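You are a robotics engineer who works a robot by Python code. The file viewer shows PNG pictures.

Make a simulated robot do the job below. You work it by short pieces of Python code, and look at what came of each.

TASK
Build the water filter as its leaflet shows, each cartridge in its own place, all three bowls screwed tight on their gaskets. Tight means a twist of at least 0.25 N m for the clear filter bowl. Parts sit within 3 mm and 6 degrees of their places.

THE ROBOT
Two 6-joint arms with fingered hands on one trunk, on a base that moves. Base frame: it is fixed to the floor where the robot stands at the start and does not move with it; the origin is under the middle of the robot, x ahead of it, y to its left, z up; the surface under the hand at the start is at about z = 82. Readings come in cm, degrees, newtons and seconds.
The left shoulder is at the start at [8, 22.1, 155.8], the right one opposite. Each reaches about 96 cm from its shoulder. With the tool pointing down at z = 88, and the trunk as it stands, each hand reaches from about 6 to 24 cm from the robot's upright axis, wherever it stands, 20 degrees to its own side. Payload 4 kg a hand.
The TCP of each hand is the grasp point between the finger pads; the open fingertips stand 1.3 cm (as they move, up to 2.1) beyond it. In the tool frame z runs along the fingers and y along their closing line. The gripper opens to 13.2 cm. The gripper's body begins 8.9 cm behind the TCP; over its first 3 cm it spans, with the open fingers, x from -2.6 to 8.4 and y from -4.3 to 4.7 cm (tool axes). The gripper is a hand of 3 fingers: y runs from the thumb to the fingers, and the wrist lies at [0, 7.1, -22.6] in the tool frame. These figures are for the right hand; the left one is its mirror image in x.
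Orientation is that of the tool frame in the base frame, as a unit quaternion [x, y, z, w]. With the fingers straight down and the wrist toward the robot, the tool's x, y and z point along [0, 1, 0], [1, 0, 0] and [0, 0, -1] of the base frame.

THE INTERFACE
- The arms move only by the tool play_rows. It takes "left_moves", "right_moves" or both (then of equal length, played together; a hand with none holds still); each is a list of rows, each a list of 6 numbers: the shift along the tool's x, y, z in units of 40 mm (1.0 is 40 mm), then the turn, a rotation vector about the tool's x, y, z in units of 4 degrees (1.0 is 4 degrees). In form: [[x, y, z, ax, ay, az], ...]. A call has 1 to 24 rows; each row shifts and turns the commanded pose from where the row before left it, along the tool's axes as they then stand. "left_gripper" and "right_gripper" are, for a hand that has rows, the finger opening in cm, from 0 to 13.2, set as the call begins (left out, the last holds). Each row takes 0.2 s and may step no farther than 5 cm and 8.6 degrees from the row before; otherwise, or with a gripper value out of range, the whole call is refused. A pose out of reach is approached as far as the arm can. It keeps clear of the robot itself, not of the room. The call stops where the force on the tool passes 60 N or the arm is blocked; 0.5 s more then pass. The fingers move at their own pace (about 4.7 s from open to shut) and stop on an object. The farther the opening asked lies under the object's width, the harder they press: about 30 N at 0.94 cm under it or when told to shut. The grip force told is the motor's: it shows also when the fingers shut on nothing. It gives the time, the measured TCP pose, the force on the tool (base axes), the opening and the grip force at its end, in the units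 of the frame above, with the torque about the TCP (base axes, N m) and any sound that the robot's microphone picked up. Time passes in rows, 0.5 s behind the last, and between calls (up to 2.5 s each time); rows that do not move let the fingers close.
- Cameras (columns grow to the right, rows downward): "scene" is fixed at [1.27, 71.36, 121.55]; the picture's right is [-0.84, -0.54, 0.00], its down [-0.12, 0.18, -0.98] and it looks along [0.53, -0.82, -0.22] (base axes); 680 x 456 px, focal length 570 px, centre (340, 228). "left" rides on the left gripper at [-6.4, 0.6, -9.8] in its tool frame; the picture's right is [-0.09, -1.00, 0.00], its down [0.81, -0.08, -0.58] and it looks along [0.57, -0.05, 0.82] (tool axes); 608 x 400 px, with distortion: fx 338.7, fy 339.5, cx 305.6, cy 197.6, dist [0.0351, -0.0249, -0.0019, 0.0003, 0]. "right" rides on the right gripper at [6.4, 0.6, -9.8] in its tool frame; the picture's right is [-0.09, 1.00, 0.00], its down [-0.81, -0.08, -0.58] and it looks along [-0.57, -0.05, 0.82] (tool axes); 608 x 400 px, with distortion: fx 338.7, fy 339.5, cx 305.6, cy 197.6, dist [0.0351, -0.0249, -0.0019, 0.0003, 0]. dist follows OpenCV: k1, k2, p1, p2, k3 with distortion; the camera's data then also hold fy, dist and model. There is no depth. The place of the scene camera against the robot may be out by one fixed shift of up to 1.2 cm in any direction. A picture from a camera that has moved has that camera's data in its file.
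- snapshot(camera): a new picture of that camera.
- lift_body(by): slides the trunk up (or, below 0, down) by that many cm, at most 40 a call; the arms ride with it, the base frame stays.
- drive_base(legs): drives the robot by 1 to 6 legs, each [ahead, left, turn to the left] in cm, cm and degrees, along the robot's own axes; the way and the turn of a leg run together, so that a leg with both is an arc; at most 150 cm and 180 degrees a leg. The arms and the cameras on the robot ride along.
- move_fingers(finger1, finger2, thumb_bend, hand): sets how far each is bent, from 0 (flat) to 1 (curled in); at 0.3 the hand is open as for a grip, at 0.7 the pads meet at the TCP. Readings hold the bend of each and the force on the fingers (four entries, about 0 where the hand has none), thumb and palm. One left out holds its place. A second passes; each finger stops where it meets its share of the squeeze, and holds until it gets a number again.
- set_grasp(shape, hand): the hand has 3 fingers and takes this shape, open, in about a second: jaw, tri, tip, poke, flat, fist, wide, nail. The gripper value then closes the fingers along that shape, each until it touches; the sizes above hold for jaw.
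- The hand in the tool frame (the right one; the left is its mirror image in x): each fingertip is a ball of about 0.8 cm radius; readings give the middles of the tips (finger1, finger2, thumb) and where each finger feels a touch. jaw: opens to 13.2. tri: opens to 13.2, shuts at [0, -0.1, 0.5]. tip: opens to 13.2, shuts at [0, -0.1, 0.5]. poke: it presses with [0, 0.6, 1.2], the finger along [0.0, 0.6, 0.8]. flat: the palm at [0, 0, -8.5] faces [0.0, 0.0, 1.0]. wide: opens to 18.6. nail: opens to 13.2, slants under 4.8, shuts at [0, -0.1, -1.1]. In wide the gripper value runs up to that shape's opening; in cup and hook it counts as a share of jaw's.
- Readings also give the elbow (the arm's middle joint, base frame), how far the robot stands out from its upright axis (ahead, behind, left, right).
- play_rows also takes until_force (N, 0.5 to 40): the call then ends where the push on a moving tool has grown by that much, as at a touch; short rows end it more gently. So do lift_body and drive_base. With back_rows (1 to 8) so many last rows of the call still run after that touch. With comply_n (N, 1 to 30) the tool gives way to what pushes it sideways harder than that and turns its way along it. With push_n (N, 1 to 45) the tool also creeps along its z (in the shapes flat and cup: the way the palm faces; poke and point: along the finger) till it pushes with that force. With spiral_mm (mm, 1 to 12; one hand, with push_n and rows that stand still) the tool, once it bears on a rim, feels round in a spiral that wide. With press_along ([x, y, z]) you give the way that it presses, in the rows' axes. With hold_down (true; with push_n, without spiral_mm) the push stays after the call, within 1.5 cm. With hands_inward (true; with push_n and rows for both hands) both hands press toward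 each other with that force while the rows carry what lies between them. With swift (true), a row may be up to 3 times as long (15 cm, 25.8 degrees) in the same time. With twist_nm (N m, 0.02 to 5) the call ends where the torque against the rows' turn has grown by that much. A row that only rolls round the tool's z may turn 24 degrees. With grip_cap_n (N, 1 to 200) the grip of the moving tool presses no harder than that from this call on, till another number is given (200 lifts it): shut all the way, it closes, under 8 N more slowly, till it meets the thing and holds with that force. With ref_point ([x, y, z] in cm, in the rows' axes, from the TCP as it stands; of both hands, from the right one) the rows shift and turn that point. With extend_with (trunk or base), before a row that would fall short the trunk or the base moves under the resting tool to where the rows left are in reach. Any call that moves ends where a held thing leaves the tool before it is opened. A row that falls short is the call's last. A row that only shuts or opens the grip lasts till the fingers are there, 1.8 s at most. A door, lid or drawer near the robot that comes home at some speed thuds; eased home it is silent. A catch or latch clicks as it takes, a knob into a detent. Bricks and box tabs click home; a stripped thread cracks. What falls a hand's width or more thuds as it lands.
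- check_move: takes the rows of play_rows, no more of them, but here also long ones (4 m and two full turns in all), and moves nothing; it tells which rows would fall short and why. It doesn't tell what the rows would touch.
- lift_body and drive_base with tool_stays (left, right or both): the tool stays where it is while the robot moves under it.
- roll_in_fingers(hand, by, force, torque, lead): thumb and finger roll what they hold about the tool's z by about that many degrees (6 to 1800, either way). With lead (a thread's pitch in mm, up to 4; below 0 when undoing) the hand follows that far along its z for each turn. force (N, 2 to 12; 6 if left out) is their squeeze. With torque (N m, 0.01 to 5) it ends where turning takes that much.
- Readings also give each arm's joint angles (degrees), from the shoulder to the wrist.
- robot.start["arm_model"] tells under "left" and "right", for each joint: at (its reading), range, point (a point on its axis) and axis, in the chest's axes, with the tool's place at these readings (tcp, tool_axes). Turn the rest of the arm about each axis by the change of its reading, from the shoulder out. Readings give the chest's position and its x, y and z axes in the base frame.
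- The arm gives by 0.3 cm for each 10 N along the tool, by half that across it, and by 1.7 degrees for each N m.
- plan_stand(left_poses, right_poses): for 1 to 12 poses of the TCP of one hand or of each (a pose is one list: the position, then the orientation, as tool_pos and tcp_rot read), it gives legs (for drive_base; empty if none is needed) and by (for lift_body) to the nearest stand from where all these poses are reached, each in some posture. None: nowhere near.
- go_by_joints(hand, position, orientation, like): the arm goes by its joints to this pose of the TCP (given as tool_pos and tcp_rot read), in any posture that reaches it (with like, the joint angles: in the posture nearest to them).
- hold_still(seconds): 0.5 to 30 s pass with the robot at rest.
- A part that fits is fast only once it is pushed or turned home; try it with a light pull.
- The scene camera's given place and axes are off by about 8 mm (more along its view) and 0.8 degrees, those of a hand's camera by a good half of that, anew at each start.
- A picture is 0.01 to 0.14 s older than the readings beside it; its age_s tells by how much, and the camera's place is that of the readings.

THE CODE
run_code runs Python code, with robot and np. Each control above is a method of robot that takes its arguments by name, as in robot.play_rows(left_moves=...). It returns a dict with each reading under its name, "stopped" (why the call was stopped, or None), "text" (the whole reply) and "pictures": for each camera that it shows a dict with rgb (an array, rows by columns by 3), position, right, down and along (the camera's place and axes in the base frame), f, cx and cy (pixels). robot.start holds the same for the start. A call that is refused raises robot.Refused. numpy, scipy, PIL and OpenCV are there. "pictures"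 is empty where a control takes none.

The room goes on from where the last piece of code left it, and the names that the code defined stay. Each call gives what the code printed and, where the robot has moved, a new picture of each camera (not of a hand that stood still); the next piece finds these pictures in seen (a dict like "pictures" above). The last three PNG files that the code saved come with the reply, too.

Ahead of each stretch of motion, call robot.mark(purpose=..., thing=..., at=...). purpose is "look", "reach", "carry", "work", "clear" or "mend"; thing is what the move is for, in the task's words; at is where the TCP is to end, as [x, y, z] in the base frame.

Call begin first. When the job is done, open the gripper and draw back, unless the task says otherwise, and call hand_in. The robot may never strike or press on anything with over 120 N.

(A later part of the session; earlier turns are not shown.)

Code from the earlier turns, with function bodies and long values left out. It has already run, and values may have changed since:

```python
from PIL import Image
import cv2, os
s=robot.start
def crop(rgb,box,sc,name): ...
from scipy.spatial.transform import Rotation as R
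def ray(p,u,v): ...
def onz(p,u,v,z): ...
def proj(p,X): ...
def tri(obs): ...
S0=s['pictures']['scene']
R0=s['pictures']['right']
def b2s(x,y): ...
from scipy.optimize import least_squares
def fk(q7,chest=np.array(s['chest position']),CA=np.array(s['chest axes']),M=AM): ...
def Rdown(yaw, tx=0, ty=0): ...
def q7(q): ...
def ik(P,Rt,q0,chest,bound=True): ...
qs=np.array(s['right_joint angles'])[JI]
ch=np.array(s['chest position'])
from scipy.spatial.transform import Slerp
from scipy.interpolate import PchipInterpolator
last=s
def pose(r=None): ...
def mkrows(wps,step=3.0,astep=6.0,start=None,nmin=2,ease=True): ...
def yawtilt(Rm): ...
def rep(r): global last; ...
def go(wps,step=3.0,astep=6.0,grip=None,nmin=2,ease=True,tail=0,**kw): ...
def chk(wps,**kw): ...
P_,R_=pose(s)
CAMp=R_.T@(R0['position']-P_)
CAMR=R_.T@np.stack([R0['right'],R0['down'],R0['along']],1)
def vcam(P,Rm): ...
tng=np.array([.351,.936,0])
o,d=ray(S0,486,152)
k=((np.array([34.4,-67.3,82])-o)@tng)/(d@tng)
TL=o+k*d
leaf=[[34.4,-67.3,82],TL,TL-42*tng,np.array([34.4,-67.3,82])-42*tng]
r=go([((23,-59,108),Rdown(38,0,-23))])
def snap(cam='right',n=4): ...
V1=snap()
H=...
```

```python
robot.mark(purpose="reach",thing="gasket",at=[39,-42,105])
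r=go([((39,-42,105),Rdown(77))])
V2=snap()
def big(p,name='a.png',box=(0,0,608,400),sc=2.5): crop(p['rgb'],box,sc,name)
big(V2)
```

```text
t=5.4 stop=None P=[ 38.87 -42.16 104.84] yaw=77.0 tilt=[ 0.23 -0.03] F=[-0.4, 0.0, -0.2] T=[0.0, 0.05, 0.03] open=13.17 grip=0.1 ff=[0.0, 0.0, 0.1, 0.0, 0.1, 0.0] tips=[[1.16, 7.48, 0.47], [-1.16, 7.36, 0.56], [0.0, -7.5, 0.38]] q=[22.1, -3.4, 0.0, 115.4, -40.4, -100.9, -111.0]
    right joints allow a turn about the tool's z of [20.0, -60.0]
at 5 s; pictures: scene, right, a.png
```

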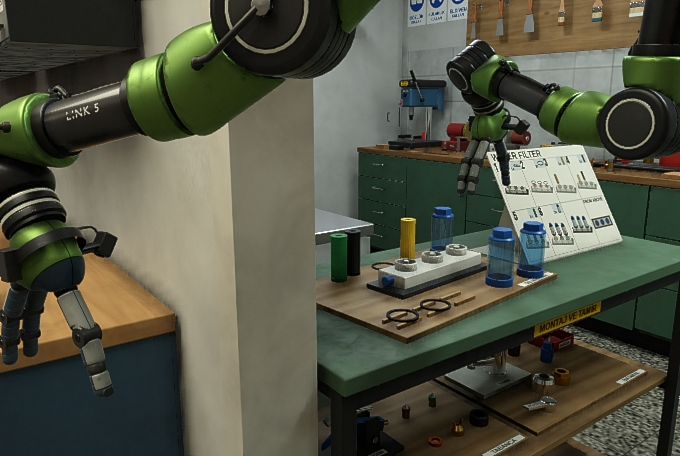

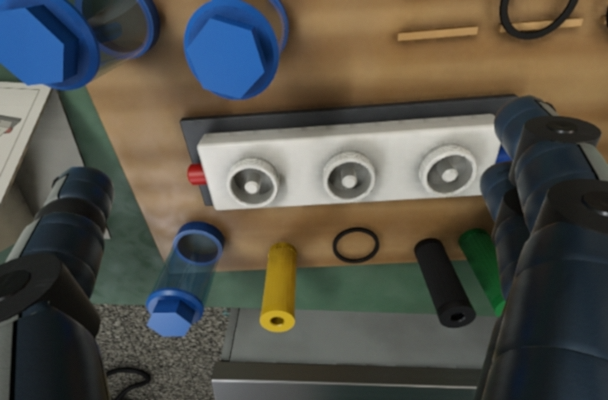

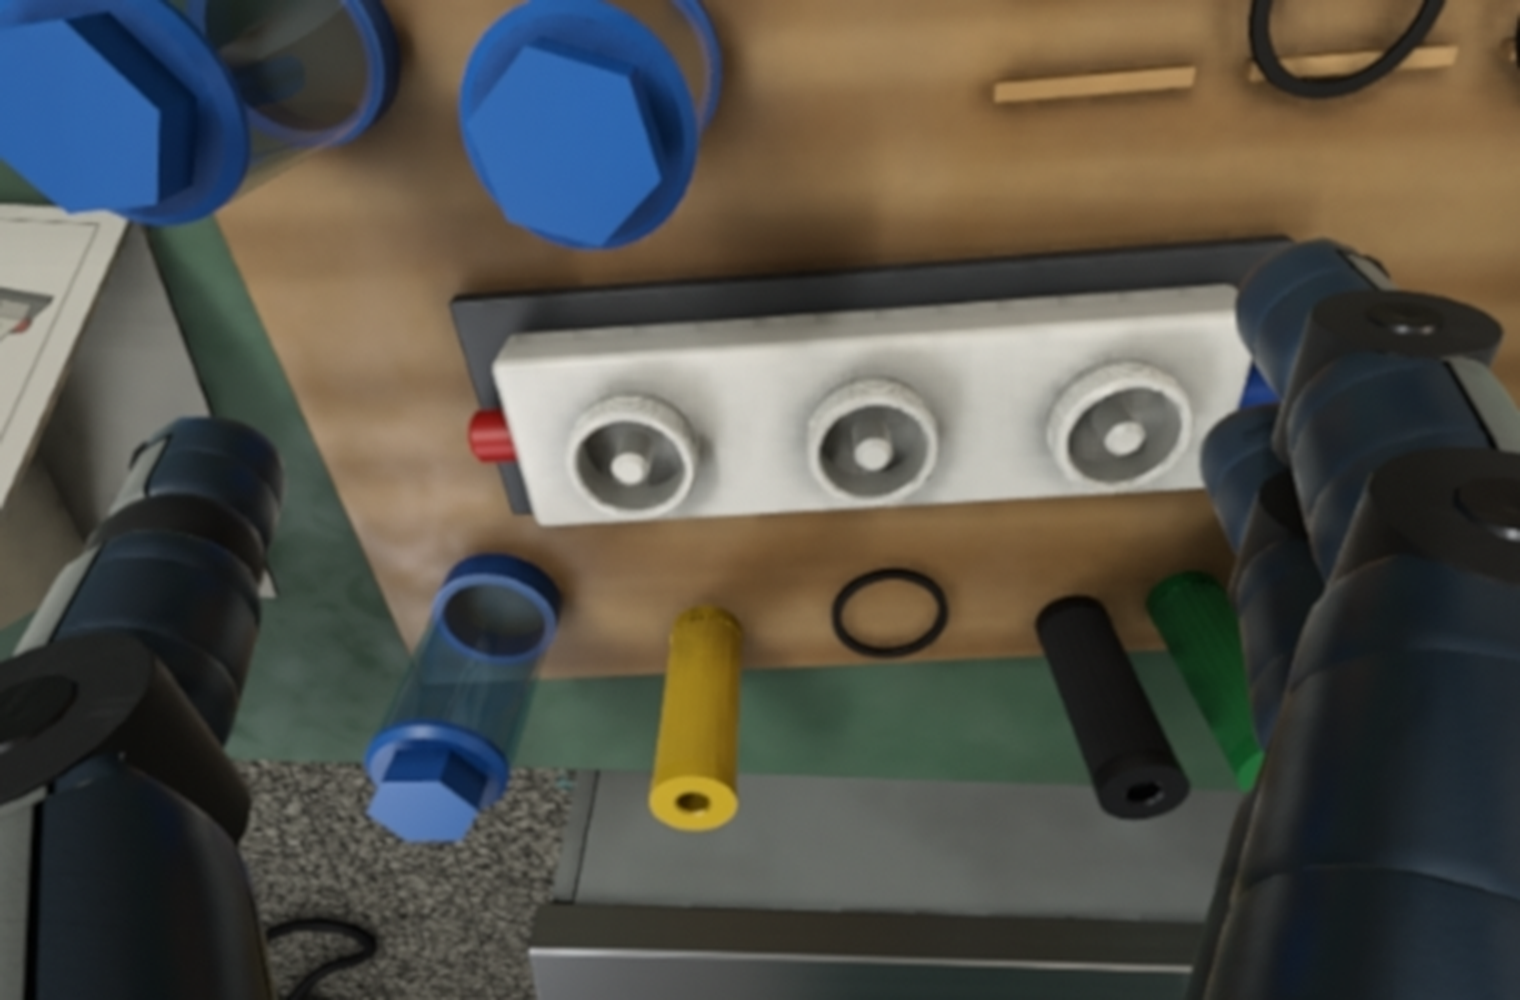

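```python
SS=snap('scene',8)
crop(SS['rgb'],(360,230,500,340),10,'a.png')
def B(x,y,sc=2.5,o=(0,0)): return o[0]+x/sc-.5,o[1]+y/sc-.5
for n,a,b in [('sp1',(434,319),(1125,437)),('sp2',(551,284),(873,455)),('sp3',(659,251),(628,468)),('yel',(443,131),(692,801)),('blk',(192,184),(1143,791)),('bowlC',(597,81),(423,810)),('bowlA',(865,176),(565,142)),('ring3',(330,342),(890,612)),('head c',(768,284),(495,364))]:
    print(n,tri([(S0,*b2s(*a)),(V2,*B(*b))]))
print(onz(V2,*B(1320,88),84),onz(V2,*B(1255,20),84),onz(V2,*B(1435,0),84))
print(onz(V2,*B(995,93),83.8),onz(V2,*B(1195,77),83.8),onz(V2,*B(1250,73),83.8),onz(V2,*B(1457,56),83.8))
```

```text
sp1 (array([ 51.65, -32.85,  88.92]), [0.06, 0.06])
sp2 (array([ 49.56, -41.42,  88.97]), [0.08, 0.08])
sp3 (array([ 47.32, -49.94,  89.08]), [0.04, 0.04])
yel (array([ 60.74, -52.28,  93.42]), [0.0, 0.0])
blk (array([ 65.97, -34.72,  93.21]), [0.01, 0.01])
bowlC (array([ 55.52, -60.9 ,  95.36]), [0.02, 0.02])
bowlA (array([ 35.71, -45.42,  95.26]), [0.05, 0.05])
ring3 (array([ 62.55, -43.18,  83.45]), [0.04, 0.04])
head c (array([ 42.76, -53.4 ,  87.22]), [0.12, 0.12])
[ 43.69 -24.44  84.  ] [ 40.97 -26.45  84.  ] [ 42.15 -21.15  84.  ]
[ 40.51 -34.46  83.8 ] [ 42.12 -28.21  83.8 ] [ 42.57 -26.51  83.8 ] [ 44.14 -20.18  83.8 ]
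at 5 s; pictures: a.png
```

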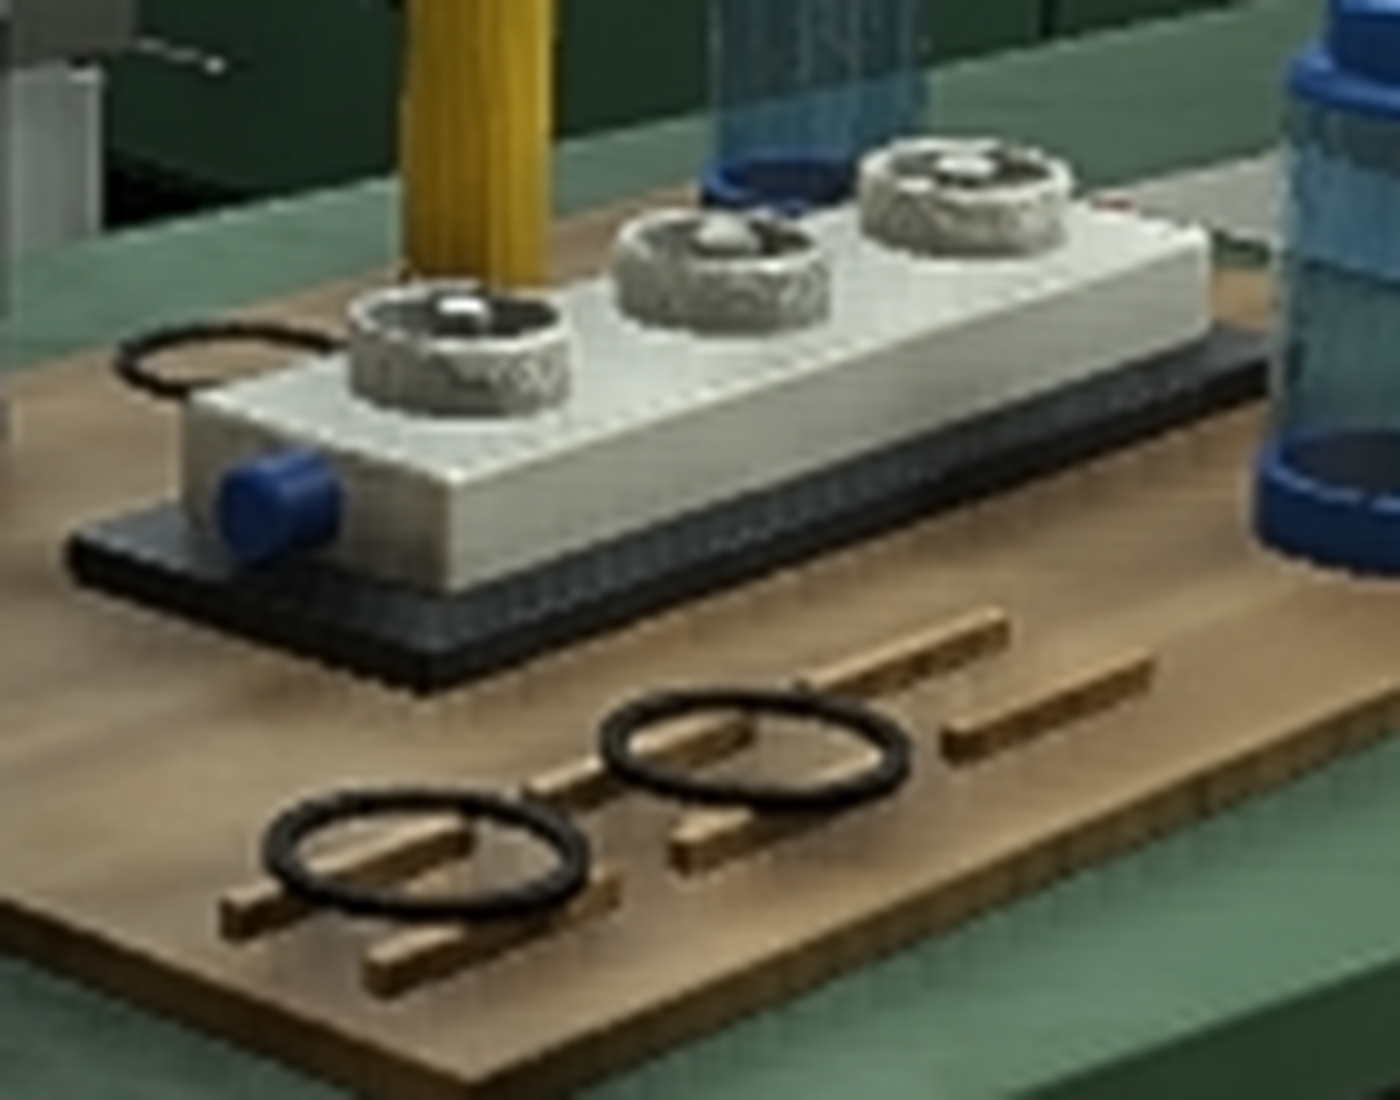

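```python
robot.mark(purpose="reach",thing="gasket",at=[41.2,-23.7,90])
r=go([((40.5,-29,100),Rdown(125)),((41.2,-23.7,90),Rdown(147))],grip=8.0)
V3=snap();big(V3)
```

```text
t=9.3 stop=None P=[ 41.15 -23.64  90.14] yaw=146.8 tilt=[ 0.05 -0.1 ] F=[-1.1, 0.3, -0.3] T=[0.02, -0.02, 0.02] open=8.07 grip=0.1 ff=[0.1, 0.1, 0.0, 0.0, 0.0, 0.0] tips=[[1.21, 4.87, 0.48], [-1.12, 4.72, 0.51], [0.02, -4.82, 0.54]] q=[-4.7, -16.3, 0.0, 102.5, -28.2, -55.9, -132.5]
    right joints allow a turn about the tool's z of [90.0, -20.0]
at 9 s; pictures: scene, right, a.png
```

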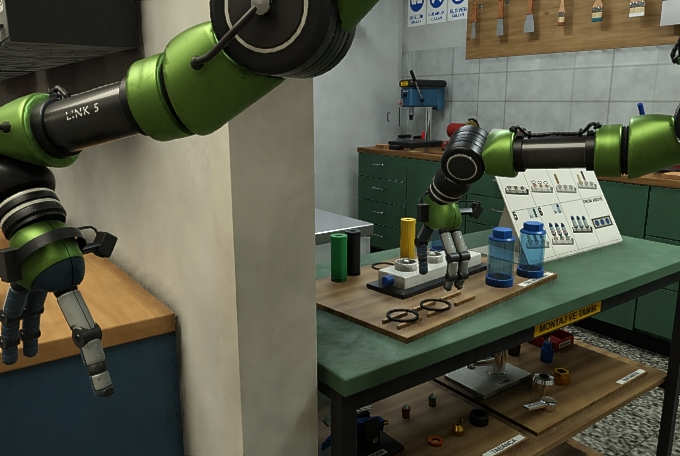

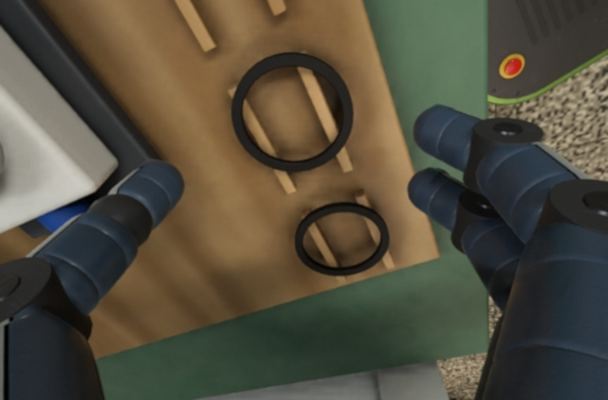

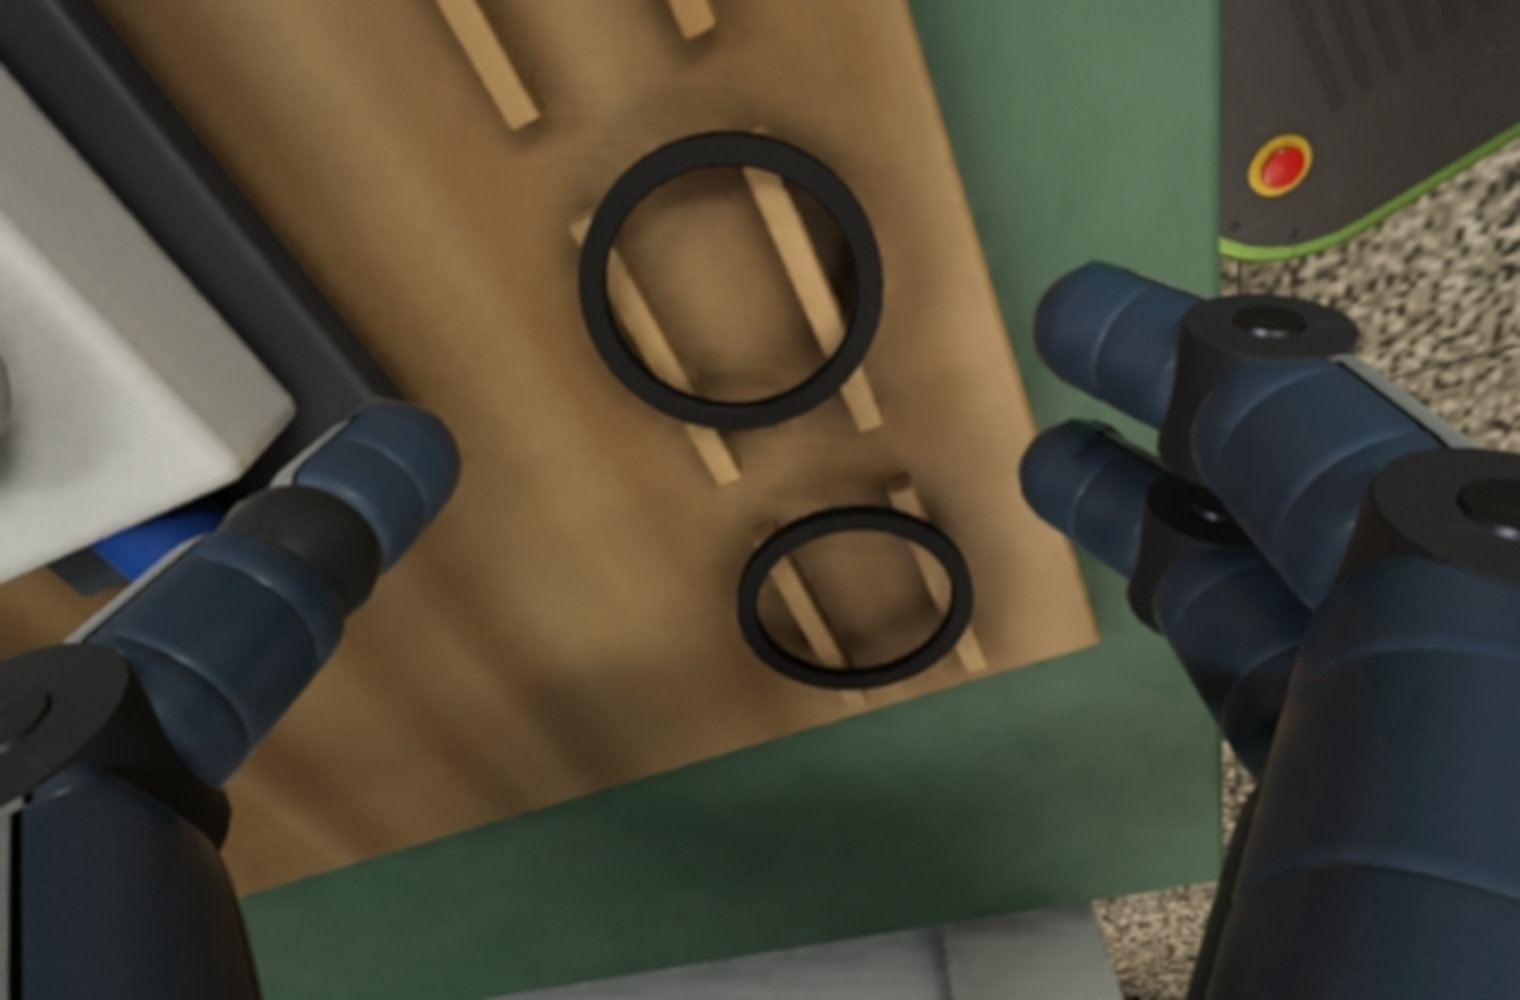

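```python
def Sx(x,y): return B(x,y,10,(360,230))
VW={'R0':R0,'V1':V1,'V2':V2,'V3':V3,'S':SS}
OBS={
'r3':[('V2',B(1195,77)),('V3',B(526,125))],
'r2':[('V2',B(1457,56)),('V3',B(731,481)),('S',Sx(535,788))],
'r2n':[('V3',B(872,428)),('S',Sx(680,845))],
'r3n':[('V3',B(700,36)),('S',Sx(952,735))],
'htn':[('V3',B(238,470)),('S',Sx(452,478))],
'hbn':[('V3',B(296,408)),('V2',B(1232,286)),('S',Sx(450,595))],
'bn':[('V3',B(1100,642)),('S',Sx(470,1078))],
'htr':[('V2',B(495,364)),('S',Sx(1208,234))],
'htfr':[('V2',B(539,526)),('V1',(552,60))],
'pfr':[('V2',B(512,514)),('V1',(521,62))],
'lb':[('V2',B(275,597)),('V1',(418,139))],
'ltl':[('S',(486,152)),('V1',(466,326))],
'lbr':[('S',(622,240)),('V1',(127,183))],
'br':[('S',b2s(1112,378)),('R0',(403,22))],
'sp1':[('S',Sx(460,305)),('V2',B(1125,437))],
'sp2':[('S',Sx(722,230)),('V2',B(873,455))],
'sp3':[('S',Sx(964,162)),('V2',B(628,468))],
'yel':[('S',b2s(443,131)),('V2',B(692,801))],
'blk':[('S',b2s(192,184)),('V2',B(1143,791))],
'bC':[('S',b2s(597,81)),('V2',B(423,810))],
'bA':[('S',b2s(865,176)),('V2',B(565,142))],
}
P3,R3=pose()
FIX=[('V3',B(400,460),P3+R3@[.02,-4.82,.54]),('V3',B(1098,328),P3+R3@[1.21,4.87,.48]),('V3',B(1075,475),P3+R3@[-1.12,4.72,.51])]
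for f in FIX: print(f[1],proj(V3,f[2]))
def corr(p,d):
    A=np.stack([p['right'],p['down'],p['along']],1);q=dict(p)
    q['position']=np.array(p['position'])+A@d[:3];A=A@cv2.Rodrigues(np.radians(d[3:]))[0]
    q['right'],q['down'],q['along']=A.T;return q
def BA(show=True):
    global DH,DS,PT
    names=list(OBS);X0=np.array([tri([(VW[v],*uv) for v,uv in OBS[n]])[0] for n in names])
    def f(x):
        C={k:corr(v,x[6:12] if k[0]=='S' else x[:6]) for k,v in VW.items()}
        X=x[12:].reshape(-1,3);r=[x[:3]/.3,x[3:6]/.3,x[6:9]/.8,x[9:12]/.6]
        for n,p in zip(names,X):
            for v,uv in OBS[n]: r.append((proj(C[v],p)[0]-uv)/(.5 if v[0]=='S' else .9))
        for v,uv,p in FIX: r.append((proj(C[v],p)[0]-uv)/2.5)
        return np.concatenate(r)
    o=least_squares(f,np.r_[np.zeros(12),X0.ravel()],loss='soft_l1')
    DH,DS=o.x[:6],o.x[6:12];PT=dict(zip(names,o.x[12:].reshape(-1,3)))
    print('hand',DH,'scene',DS,'rms',np.sqrt(np.mean(o.fun**2)))
    if show:
        for n in names: print(n,PT[n],[ (proj(corr(VW[v],DS if v[0]=='S' else DH),PT[n])[0]-uv).round(1).tolist() for v,uv in OBS[n]])
BA()
def H_(p): return corr(p,DH)
def S_(p): return corr(p,DS)
def circ(p,uvs,z):
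    X=np.array([onz(p,*uv,z)[:2] for uv in uvs]);A=np.c_[2*X,np.ones(len(X))]
    c=np.linalg.lstsq(A,(X**2).sum(1),rcond=None)[0];r=np.sqrt(c[2]+c[0]**2+c[1]**2)
    return c[:2],round(r,3),(np.linalg.norm(X-c[:2],axis=1)-r).std().round(3)
for z in(84,84.2): print(circ(H_(V3),[B(*u) for u in[(579,285),(884,278),(730,130),(735,430)]],z),circ(H_(V3),[B(*u) for u in[(607,285),(855,278),(730,166),(735,402)]],z),circ(H_(V3),[B(*u) for u in[(738,603),(973,595),(858,506),(850,690)]],z))
```

```text
(159.5, 183.5) [[176.63 185.39]]
(438.7, 130.7) [[454.74 132.91]]
(429.5, 189.5) [[439.77 191.86]]
hand [ 0.57  0.01  0.3  -0.29 -0.26 -0.08] scene [ 0.05 -0.03  1.22  0.02 -0.18  0.33] rms 0.4501256574152805
r3 [ 42.34 -28.16  84.13] [[-0.3, -0.7], [-0.2, 0.3]]
r2 [ 44.41 -20.2   83.92] [[-0.4, -0.6], [-0.1, 0.2], [-0.2, -0.1]]
r2n [ 41.13 -19.31  83.78] [[0.2, -0.2], [-0.3, -0.1]]
r3n [ 39.15 -27.3   83.75] [[0.1, -0.2], [-0.3, -0.1]]
htn [ 49.72 -27.42  87.04] [[-0.0, 0.0], [0.0, 0.0]]
hbn [ 49.75 -27.39  84.73] [[0.4, 0.0], [-0.7, 0.1], [-0.2, -0.6]]
bn [40.32 -9.41 83.08] [[-0.2, 0.3], [0.3, 0.1]]
htr [ 43.3  -53.1   87.05] [[-0.1, -0.2], [-0.2, -0.1]]
htfr [ 50.68 -55.28  86.54] [[-0.1, 0.1], [-0.0, -0.1]]
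pfr [ 51.37 -57.66  83.74] [[0.2, -0.5], [0.0, 0.5]]
lb [ 53.69 -73.21  81.6 ] [[0.1, -0.2], [0.0, 0.3]]
ltl [ 48.9  -70.51 108.51] [[-0.0, -0.1], [-0.0, -0.1]]
lbr [  19.73 -105.08   82.17] [[-0.1, 0.0], [-0.2, -0.0]]
br [ 27.61 -59.75  82.9 ] [[0.0, 0.0], [0.0, -0.0]]
sp1 [ 52.06 -32.57  88.95] [[0.4, 0.3], [0.2, 0.6]]
sp2 [ 50.01 -41.08  88.94] [[0.1, 0.1], [0.1, 0.1]]
sp3 [ 47.84 -49.65  88.88] [[0.1, 0.0], [0.1, 0.1]]
yel [ 61.16 -51.96  93.35] [[0.0, 0.1], [0.0, 0.1]]
blk [ 66.21 -34.43  93.22] [[0.1, 0.2], [0.1, 0.3]]
bC [ 56.09 -60.73  95.19] [[-0.0, -0.0], [-0.0, -0.1]]
bA [ 36.17 -45.02  95.12] [[0.3, 0.0], [0.1, 0.2]]
(array([ 41.56, -23.57]), np.float64(2.987), np.float64(0.03)) (array([ 41.54, -23.62]), np.float64(2.391), np.float64(0.015)) (array([ 44.36, -15.4 ]), np.float64(3.015), np.float64(0.084))
(array([ 41.5 , -23.63]), np.float64(2.949), np.float64(0.03)) (array([ 41.48, -23.68]), np.float64(2.361), np.float64(0.014)) (array([ 44.26, -15.56]), np.float64(2.976), np.float64(0.083))
at 9 s; pictures: none, as the robot has not moved
```

```python
robot.mark(purpose="reach",thing="gasket",at=[41.55,-23.65,84.5])
r=go([((41.55,-23.65,85.6),Rdown(147)),((41.55,-23.65,84.5),Rdown(147))],step=.6,grip=7.2,until_force=2.5)
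V4=snap();big(V4);S4=snap('scene');crop(S4['rgb'],(390,260,480,340),10,'b.png')
```

```text
t=12.7 stop=stopped in row 12 (right hand): the force on the tool changed by as much as was asked; the commanded pose now lies on the row's line, as far along as the tool got P=[ 41.68 -23.53  84.65] yaw=147.5 tilt=[-0.15 -0.21] F=[-1.1, 0.1, 1.7] T=[0.05, 0.04, 0.0] open=7.17 grip=0.1 ff=[0.9, 0.8, 0.0, 0.1, 0.0, 0.0] tips=[[1.16, 4.4, 0.46], [-1.16, 4.33, 0.5], [-0.03, -4.58, 0.41]] q=[-4.5, -13.4, 0.0, 90.7, -31.2, -48.0, -127.7]
    right_touch [[1.17, 4.6, 1.44], [-1.02, 4.47, 1.46], None]
    right joints allow a turn about the tool's z of [130.0, -20.0]
    stopped in row 12 (right hand) the force on the tool changed by as much as was asked; the commanded pose now lies on the row's line, as far along as the tool got
at 13 s; pictures: scene, right, a.png, b.png
```

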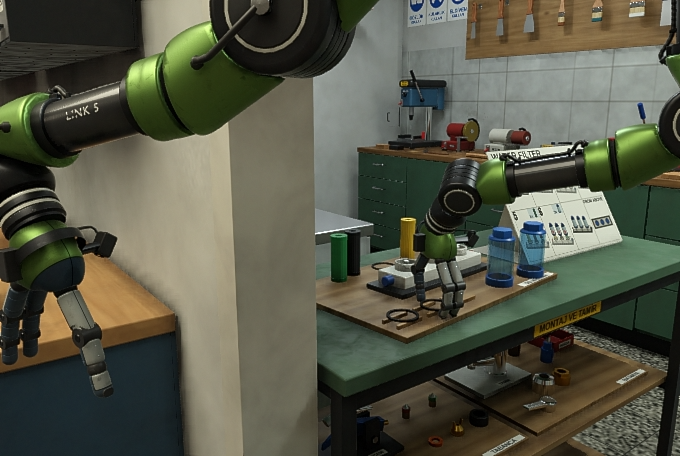

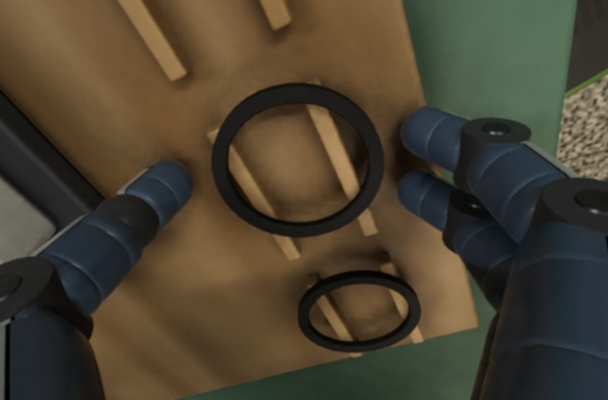

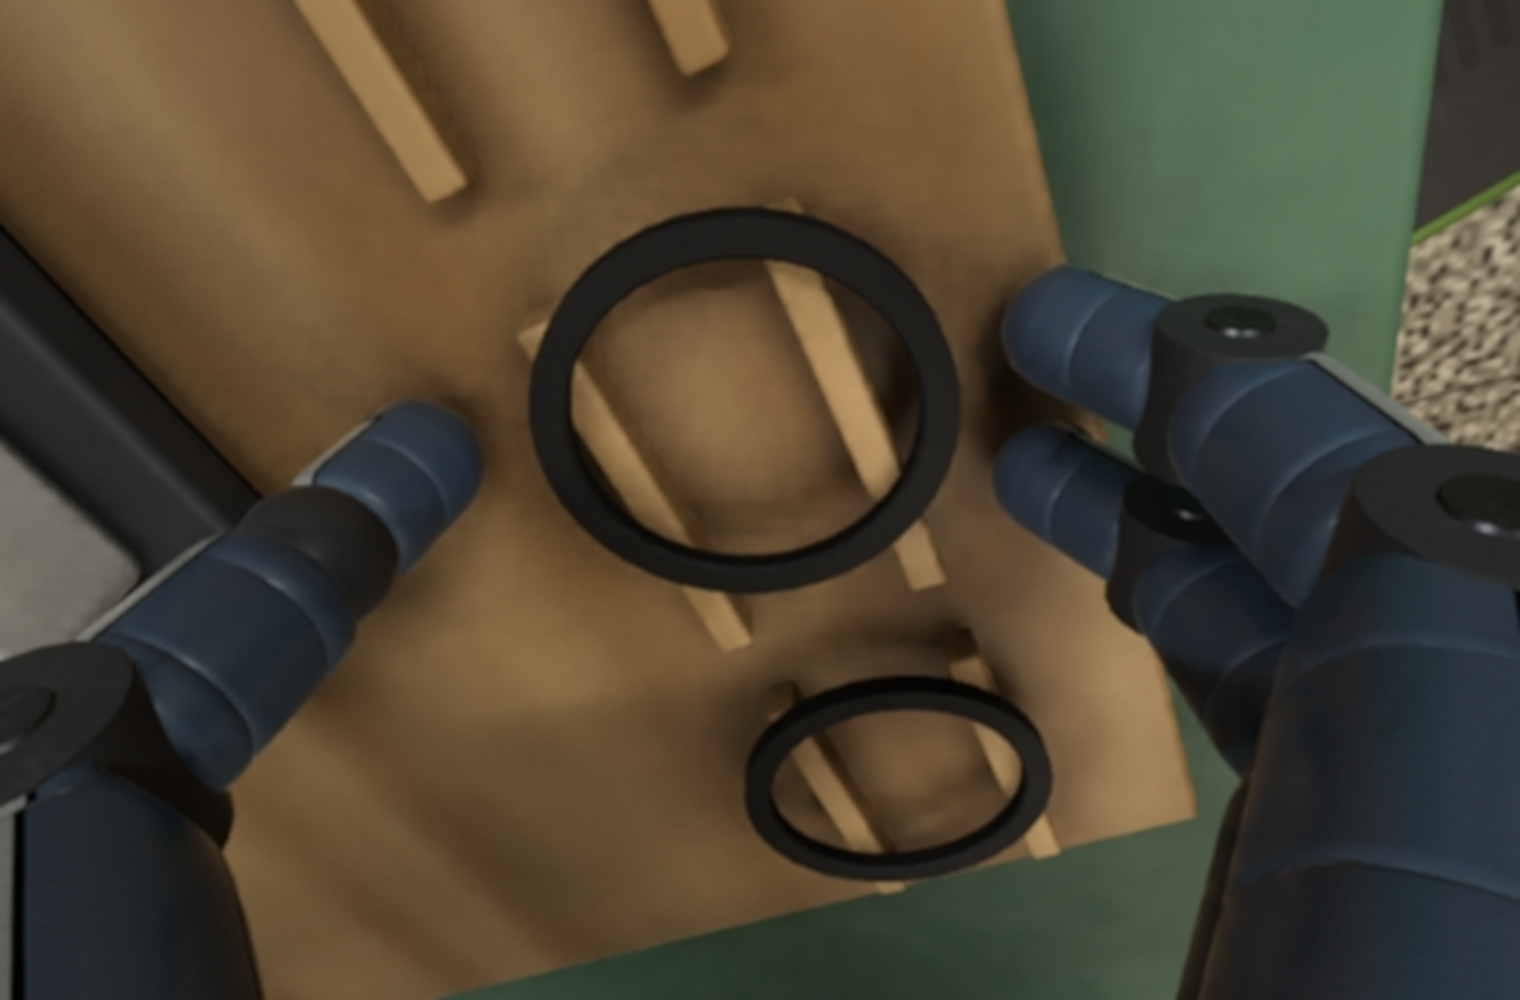

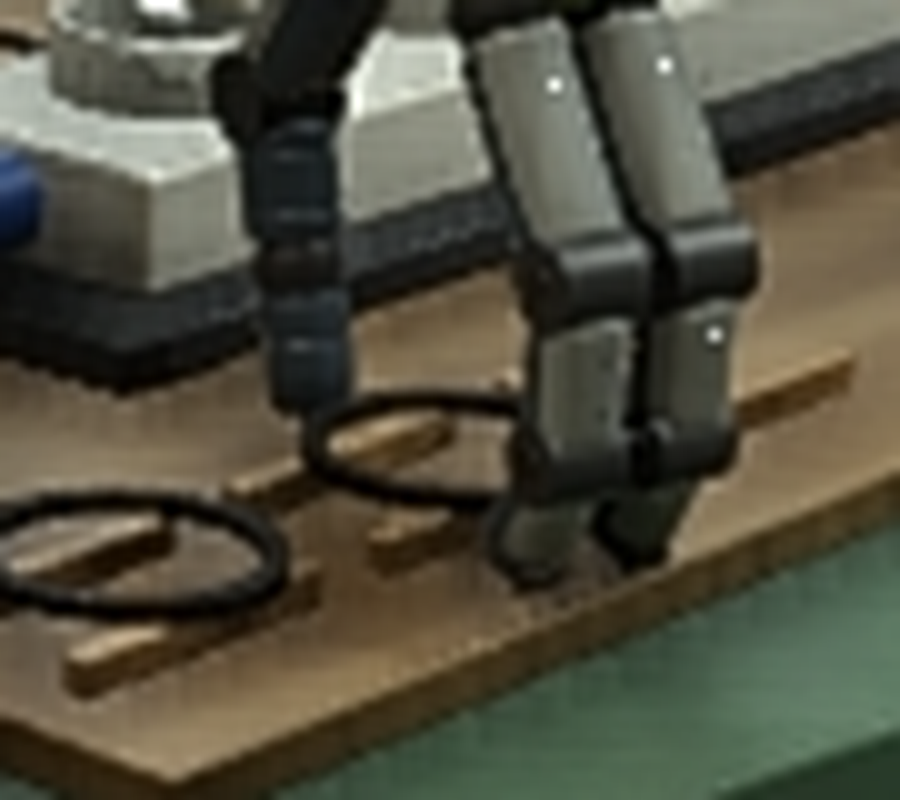

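```python
robot.mark(purpose="reach",thing="gasket",at=[41.6,-23.6,84.7])
r=rep(robot.play_rows(right_moves=[[0,0,-.015,0,0,0]]+[[0]*6]*5,right_gripper=4.5,grip_cap_n=6))
V5=snap();big(V5)
```

```text
t=14.5 stop=None P=[ 41.61 -23.53  84.72] yaw=147.4 tilt=[-0.05 -0.16] F=[-0.1, 0.1, 0.9] T=[0.0, -0.01, -0.01] open=5.16 grip=6.4 ff=[3.1, 2.2, 0.0, 0.0, 5.1, 0.1] tips=[[1.14, 3.5, 0.46], [-1.23, 3.22, 0.51], [-0.09, -3.39, 0.41]] q=[-4.6, -13.5, 0.0, 90.9, -31.3, -48.0, -127.6]
    left_mean force [0.03, 0.07, -0.21]
    right_mean force [-0.09, 0.1, -0.03]
    right_touch [[0.94, 2.93, 0.46], [-0.82, 2.71, 0.51], [-0.07, -2.73, 0.37]]
    right joints allow a turn about the tool's z of [130.0, -20.0]
at 15 s; pictures: scene, right, a.png
```

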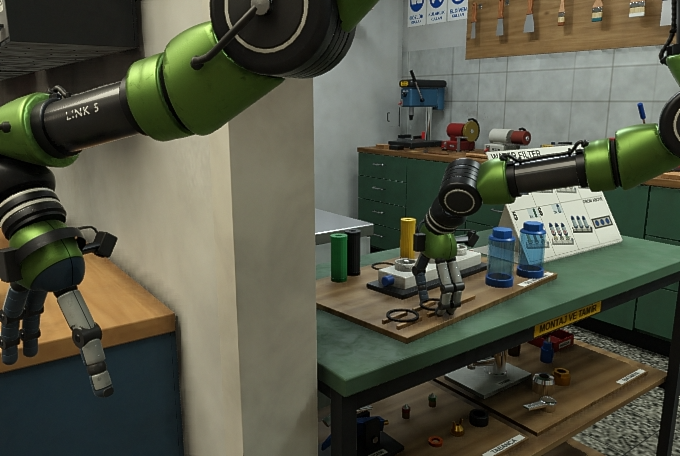

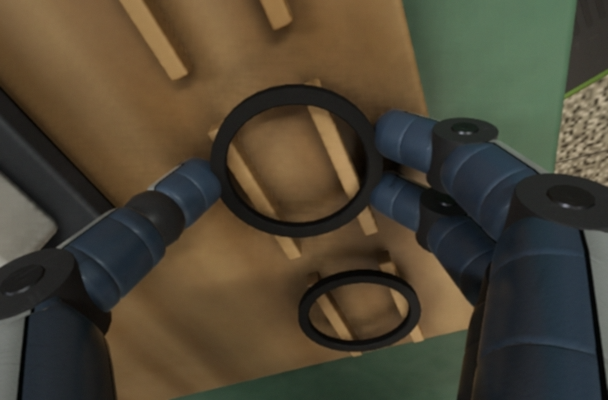

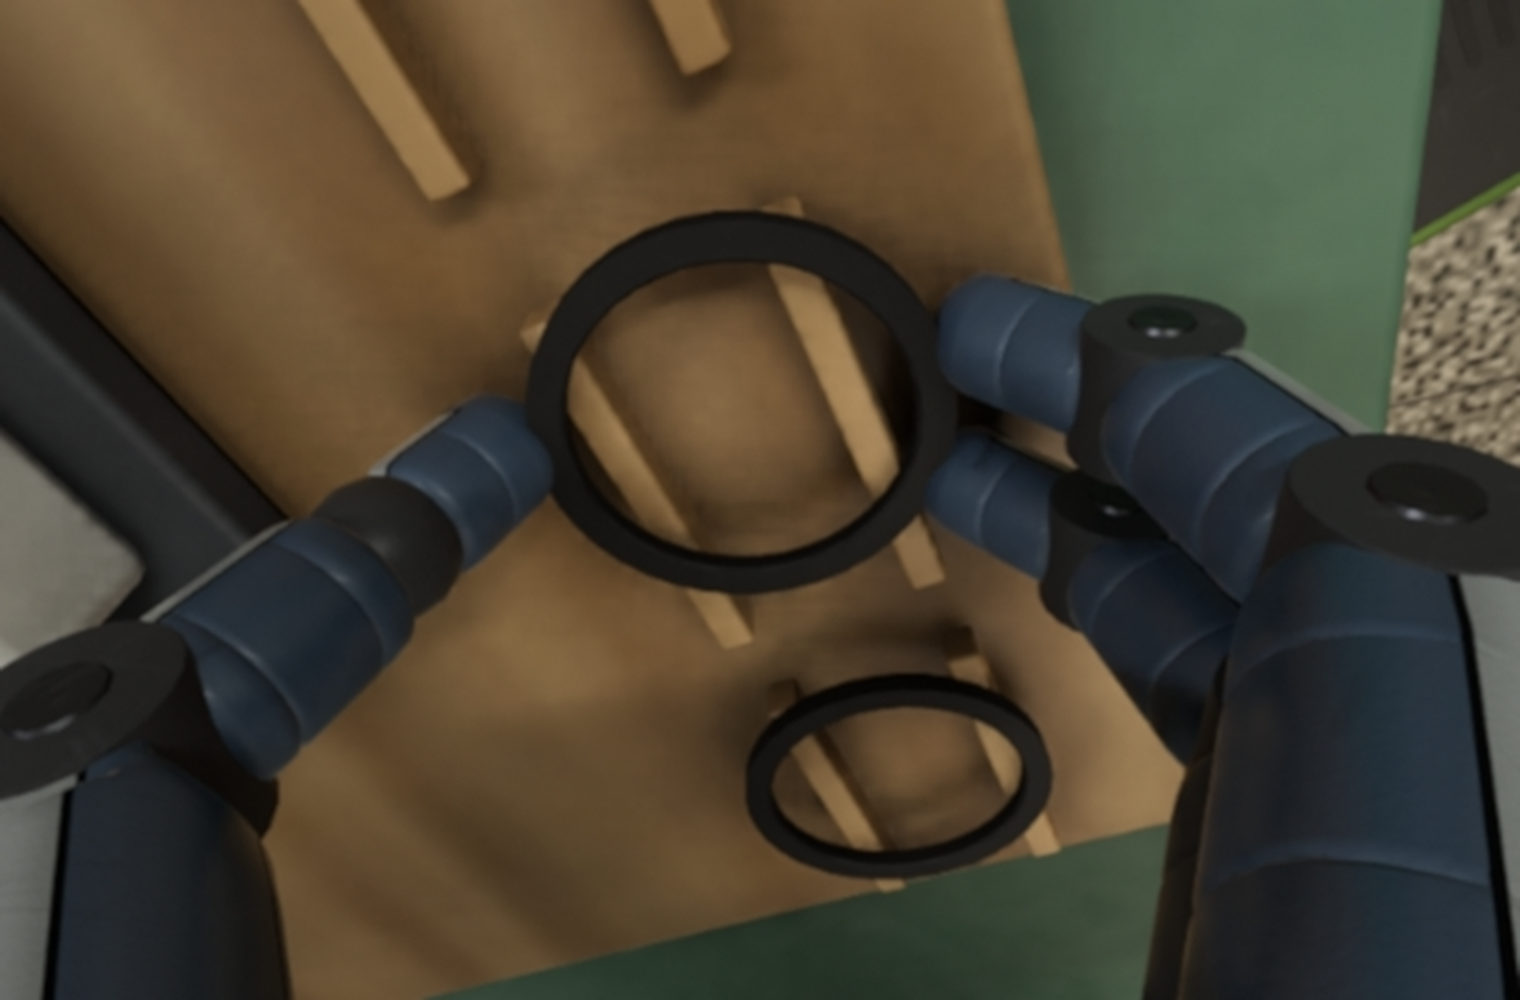

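```python
robot.mark(purpose="carry",thing="gasket",at=[47.84,-49.65,92])
r=go([((41.7,-23.8,89),Rdown(147)),((45,-34,94),Rdown(132)),((47.84,-49.65,92),Rdown(112))],step=2.5)
V6=snap();big(V6);P6=pose()
```

```text
t=18.9 stop=None P=[ 47.81 -49.61  91.83] yaw=112.0 tilt=[-0.32 -0.18] F=[-0.1, -0.4, -0.2] T=[0.02, 0.0, 0.02] open=5.16 grip=5.8 ff=[3.1, 2.1, 0.0, 0.0, 5.2, 0.0] tips=[[1.14, 3.5, 0.46], [-1.23, 3.22, 0.51], [-0.09, -3.39, 0.41]] q=[29.8, 6.9, 0.0, 82.0, -27.4, -58.6, -133.6]
    right_touch [[0.85, 2.87, 0.47], [-0.9, 2.64, 0.49], [-0.04, -2.75, 0.42]]
    right joints allow a turn about the tool's z of [120.0, -20.0]
at 19 s; pictures: scene, right, a.png
```

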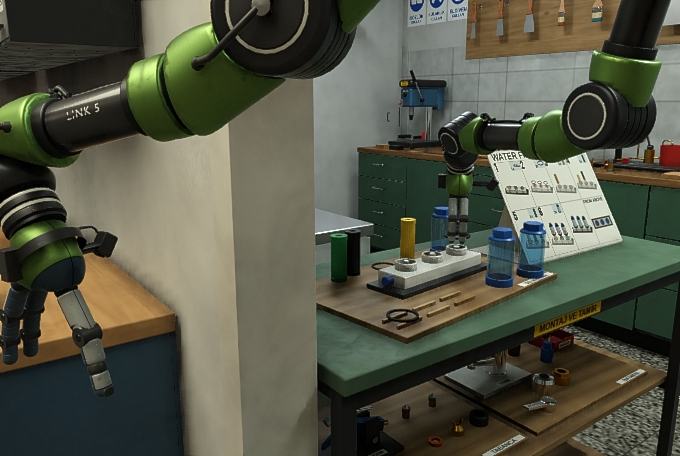

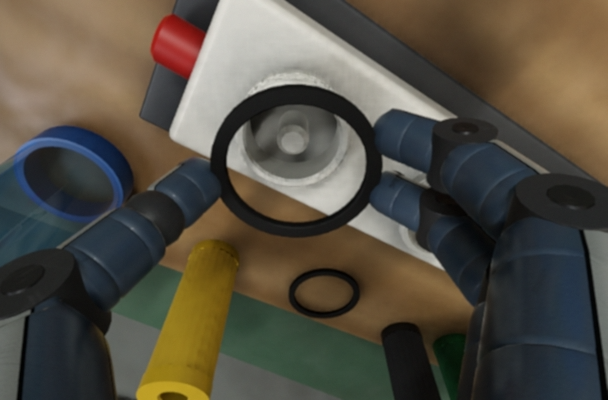

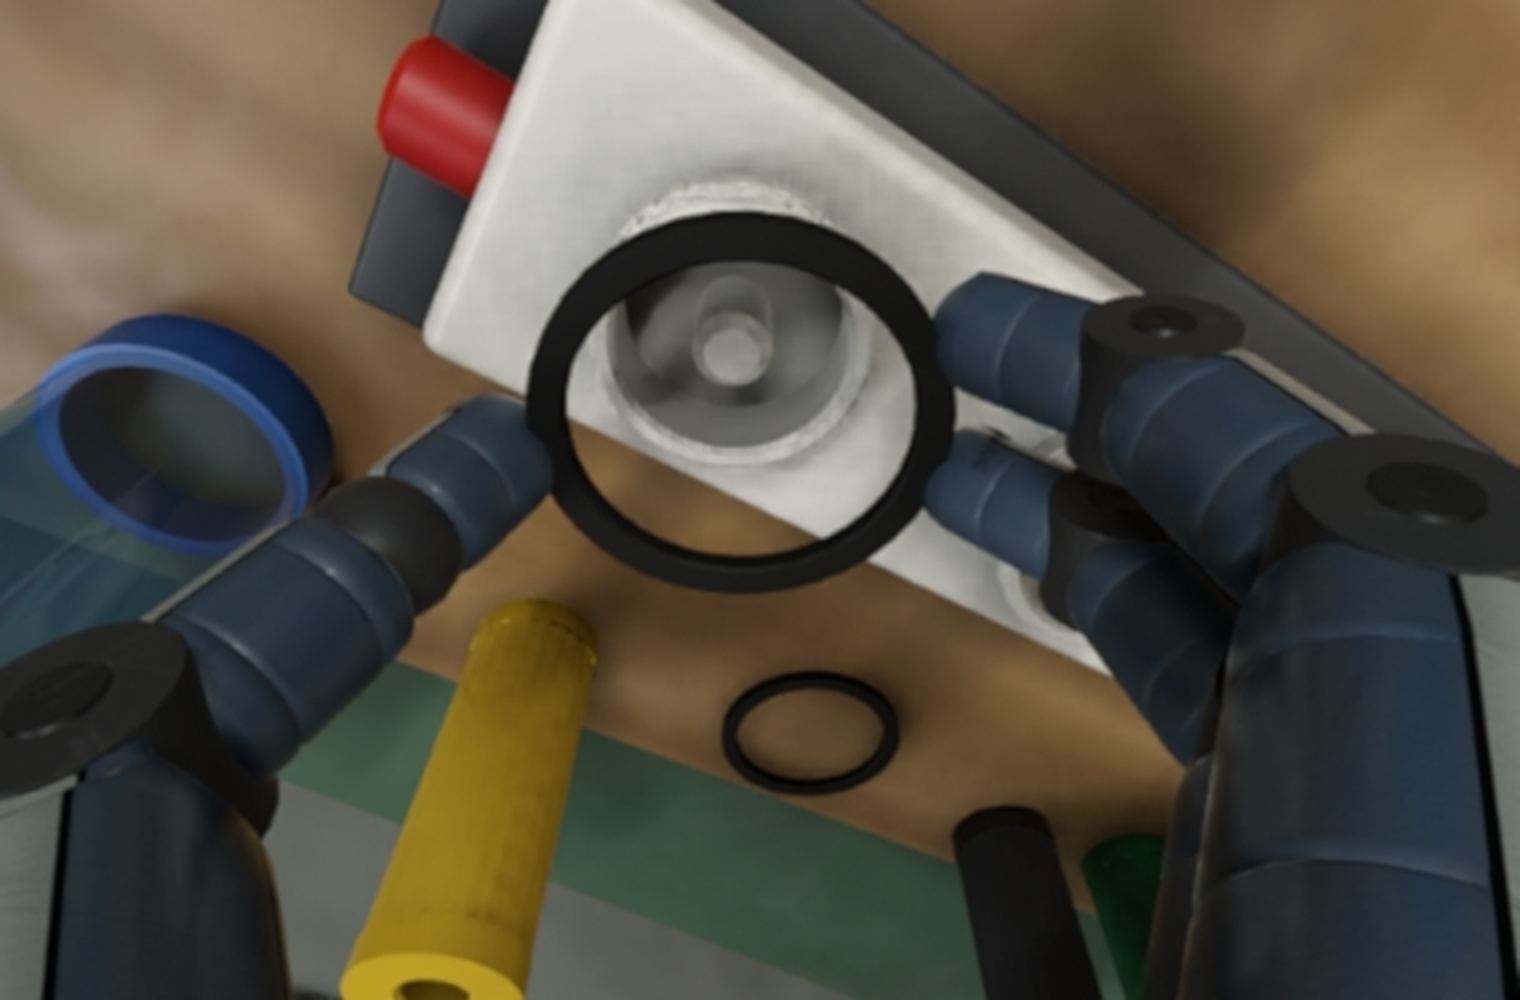

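```python
VW.update(V5=V5,V6=V6)
OBS['r3'].append(('V5',B(451,191)));OBS['r3'].append(('S',Sx(800,686)));OBS['r2'].append(('V5',B(739,643)));OBS['r2n'].append(('V5',B(930,583)));OBS['r3n'].append(('V5',B(711,66)))
OBS['sp3'].append(('V6',B(731,356)));OBS['htfr'].append(('V6',B(424,342)));OBS['pfr'].append(('V6',B(349,290)));OBS['yel'].append(('V6',B(431,998)))
OBS['g3']=[('V6',B(811,735)),('V2',B(890,613)),('S',Sx(236,358))]
BA()
P,Rm=pose()
for zt in(.45,.6,.75):
    c=circ(H_(V6),[B(*u) for u in[(526,412),(956,408),(742,211),(745,593)]],P[2]-zt);print(zt,c,Rm.T@(np.r_[c[0],P[2]-zt]-P),circ(H_(V6),[B(*u) for u in[(566,412),(917,408),(742,261),(745,557)]],P[2]-zt))
for z in(88.5,88.7,88.9): print(circ(H_(V6),[B(*u) for u in[(609,340),(848,330),(730,448),(640,410),(815,412)]],z),onz(H_(V6),*B(731,356),z))
```

```text
hand [ 0.51  0.14  0.37  0.03 -0.03 -0.14] scene [ 0.22 -0.36  0.71 -0.25 -0.35  0.09] rms 0.8756785920092488
r3 [ 42.44 -28.09  83.68] [[-2.4, 0.1], [1.6, -0.9], [-0.5, 3.0], [0.4, 0.1]]
r2 [ 44.39 -20.08  83.77] [[-1.4, -0.4], [1.2, -0.5], [-0.3, 0.0], [-0.4, 1.1]]
r2n [ 41.08 -19.19  83.66] [[1.8, -0.9], [-0.3, -0.1], [-0.6, 0.3]]
r3n [ 39.03 -27.25  83.61] [[3.4, -3.0], [0.1, 0.1], [-0.9, 0.9]]
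htn [ 49.81 -27.34  86.92] [[0.1, -0.2], [-0.2, -0.3]]
hbn [ 49.76 -27.3   84.68] [[0.8, -0.1], [-0.8, 0.6], [-0.1, -1.2]]
bn [40.29 -9.32 82.97] [[-0.0, 0.0], [0.0, 0.0]]
htr [ 43.37 -53.09  86.88] [[-0.1, -0.2], [-0.2, -0.0]]
htfr [ 50.47 -55.05  86.59] [[-0.1, -1.0], [0.4, -1.3], [-0.7, 0.4]]
pfr [ 51.34 -57.46  83.69] [[0.5, -0.7], [0.2, 0.1], [-0.3, -0.0]]
lb [ 53.71 -73.01  81.48] [[0.1, -0.1], [0.0, 0.2]]
ltl [ 49.2  -70.62 108.36] [[-0.0, -0.2], [-0.0, -0.2]]
lbr [  19.86 -104.76   82.12] [[-0.2, 0.0], [-0.4, -0.0]]
br [ 27.64 -59.78  82.79] [[-0.0, -0.0], [-0.0, 0.0]]
sp1 [ 52.13 -32.47  88.78] [[0.3, 0.3], [0.2, 0.5]]
sp2 [ 50.09 -41.03  88.75] [[0.1, 0.1], [0.1, 0.2]]
sp3 [ 48.   -49.63  88.72] [[-0.1, -0.1], [0.4, 0.9], [0.0, -0.5]]
yel [ 61.44 -52.04  93.09] [[-0.0, -0.0], [-0.6, 0.8], [0.3, -0.2]]
blk [ 66.38 -34.32  92.99] [[0.1, 0.1], [0.1, 0.2]]
bC [ 56.29 -60.75  94.94] [[0.1, 0.1], [0.0, 0.1]]
bA [ 36.23 -45.05  95.03] [[0.4, 0.0], [0.2, 0.2]]
g3 [ 63.07 -42.88  83.18] [[0.2, 0.3], [-0.4, 0.4], [0.2, 0.6]]
0.45 (array([ 47.78, -49.45]), np.float64(2.935), np.float64(0.024)) [-0.03  0.15  0.45] (array([ 47.71, -49.47]), np.float64(2.338), np.float64(0.039))
0.6 (array([ 47.87, -49.43]), np.float64(2.979), np.float64(0.024)) [-0.12  0.14  0.6 ] (array([ 47.79, -49.45]), np.float64(2.373), np.float64(0.039))
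0.75 (array([ 47.96, -49.41]), np.float64(3.023), np.float64(0.025)) [-0.21  0.13  0.75] (array([ 47.88, -49.43]), np.float64(2.408), np.float64(0.04))
(array([ 47.96, -49.7 ]), np.float64(1.967), np.float64(0.018)) [ 48.12 -49.6   88.5 ]
(array([ 47.86, -49.72]), np.float64(1.937), np.float64(0.018)) [ 48.03 -49.62  88.7 ]
(array([ 47.77, -49.73]), np.float64(1.906), np.float64(0.018)) [ 47.93 -49.64  88.9 ]
at 19 s; pictures: none, as the robot has not moved
```

```python
robot.mark(purpose="carry",thing="gasket",at=[47.95,-49.83,88.4])
r=go([((47.95,-49.83,89.6),Rdown(112))],step=.8)
V7=snap();big(V7,box=(180,50,420,260),sc=5);S7=snap('scene');crop(S7['rgb'],(425,220,495,275),12,'b.png')
```

```text
t=20.0 stop=None P=[ 47.91 -49.81  89.76] yaw=112.0 tilt=[0.41 0.31] F=[-0.5, 0.3, 0.1] T=[0.03, -0.02, 0.0] open=5.16 grip=6.3 ff=[3.0, 2.3, 0.1, 0.0, 5.1, 0.0] tips=[[1.14, 3.5, 0.46], [-1.23, 3.22, 0.51], [-0.09, -3.39, 0.41]] q=[29.6, 7.9, 0.0, 77.0, -29.5, -55.1, -131.0]
    right_touch [[0.85, 2.96, 0.52], [-0.88, 2.72, 0.54], [-0.05, -2.79, 0.41]]
    right joints allow a turn about the tool's z of [320.0, -20.0]
at 20 s; pictures: scene, right, a.png, b.png
```

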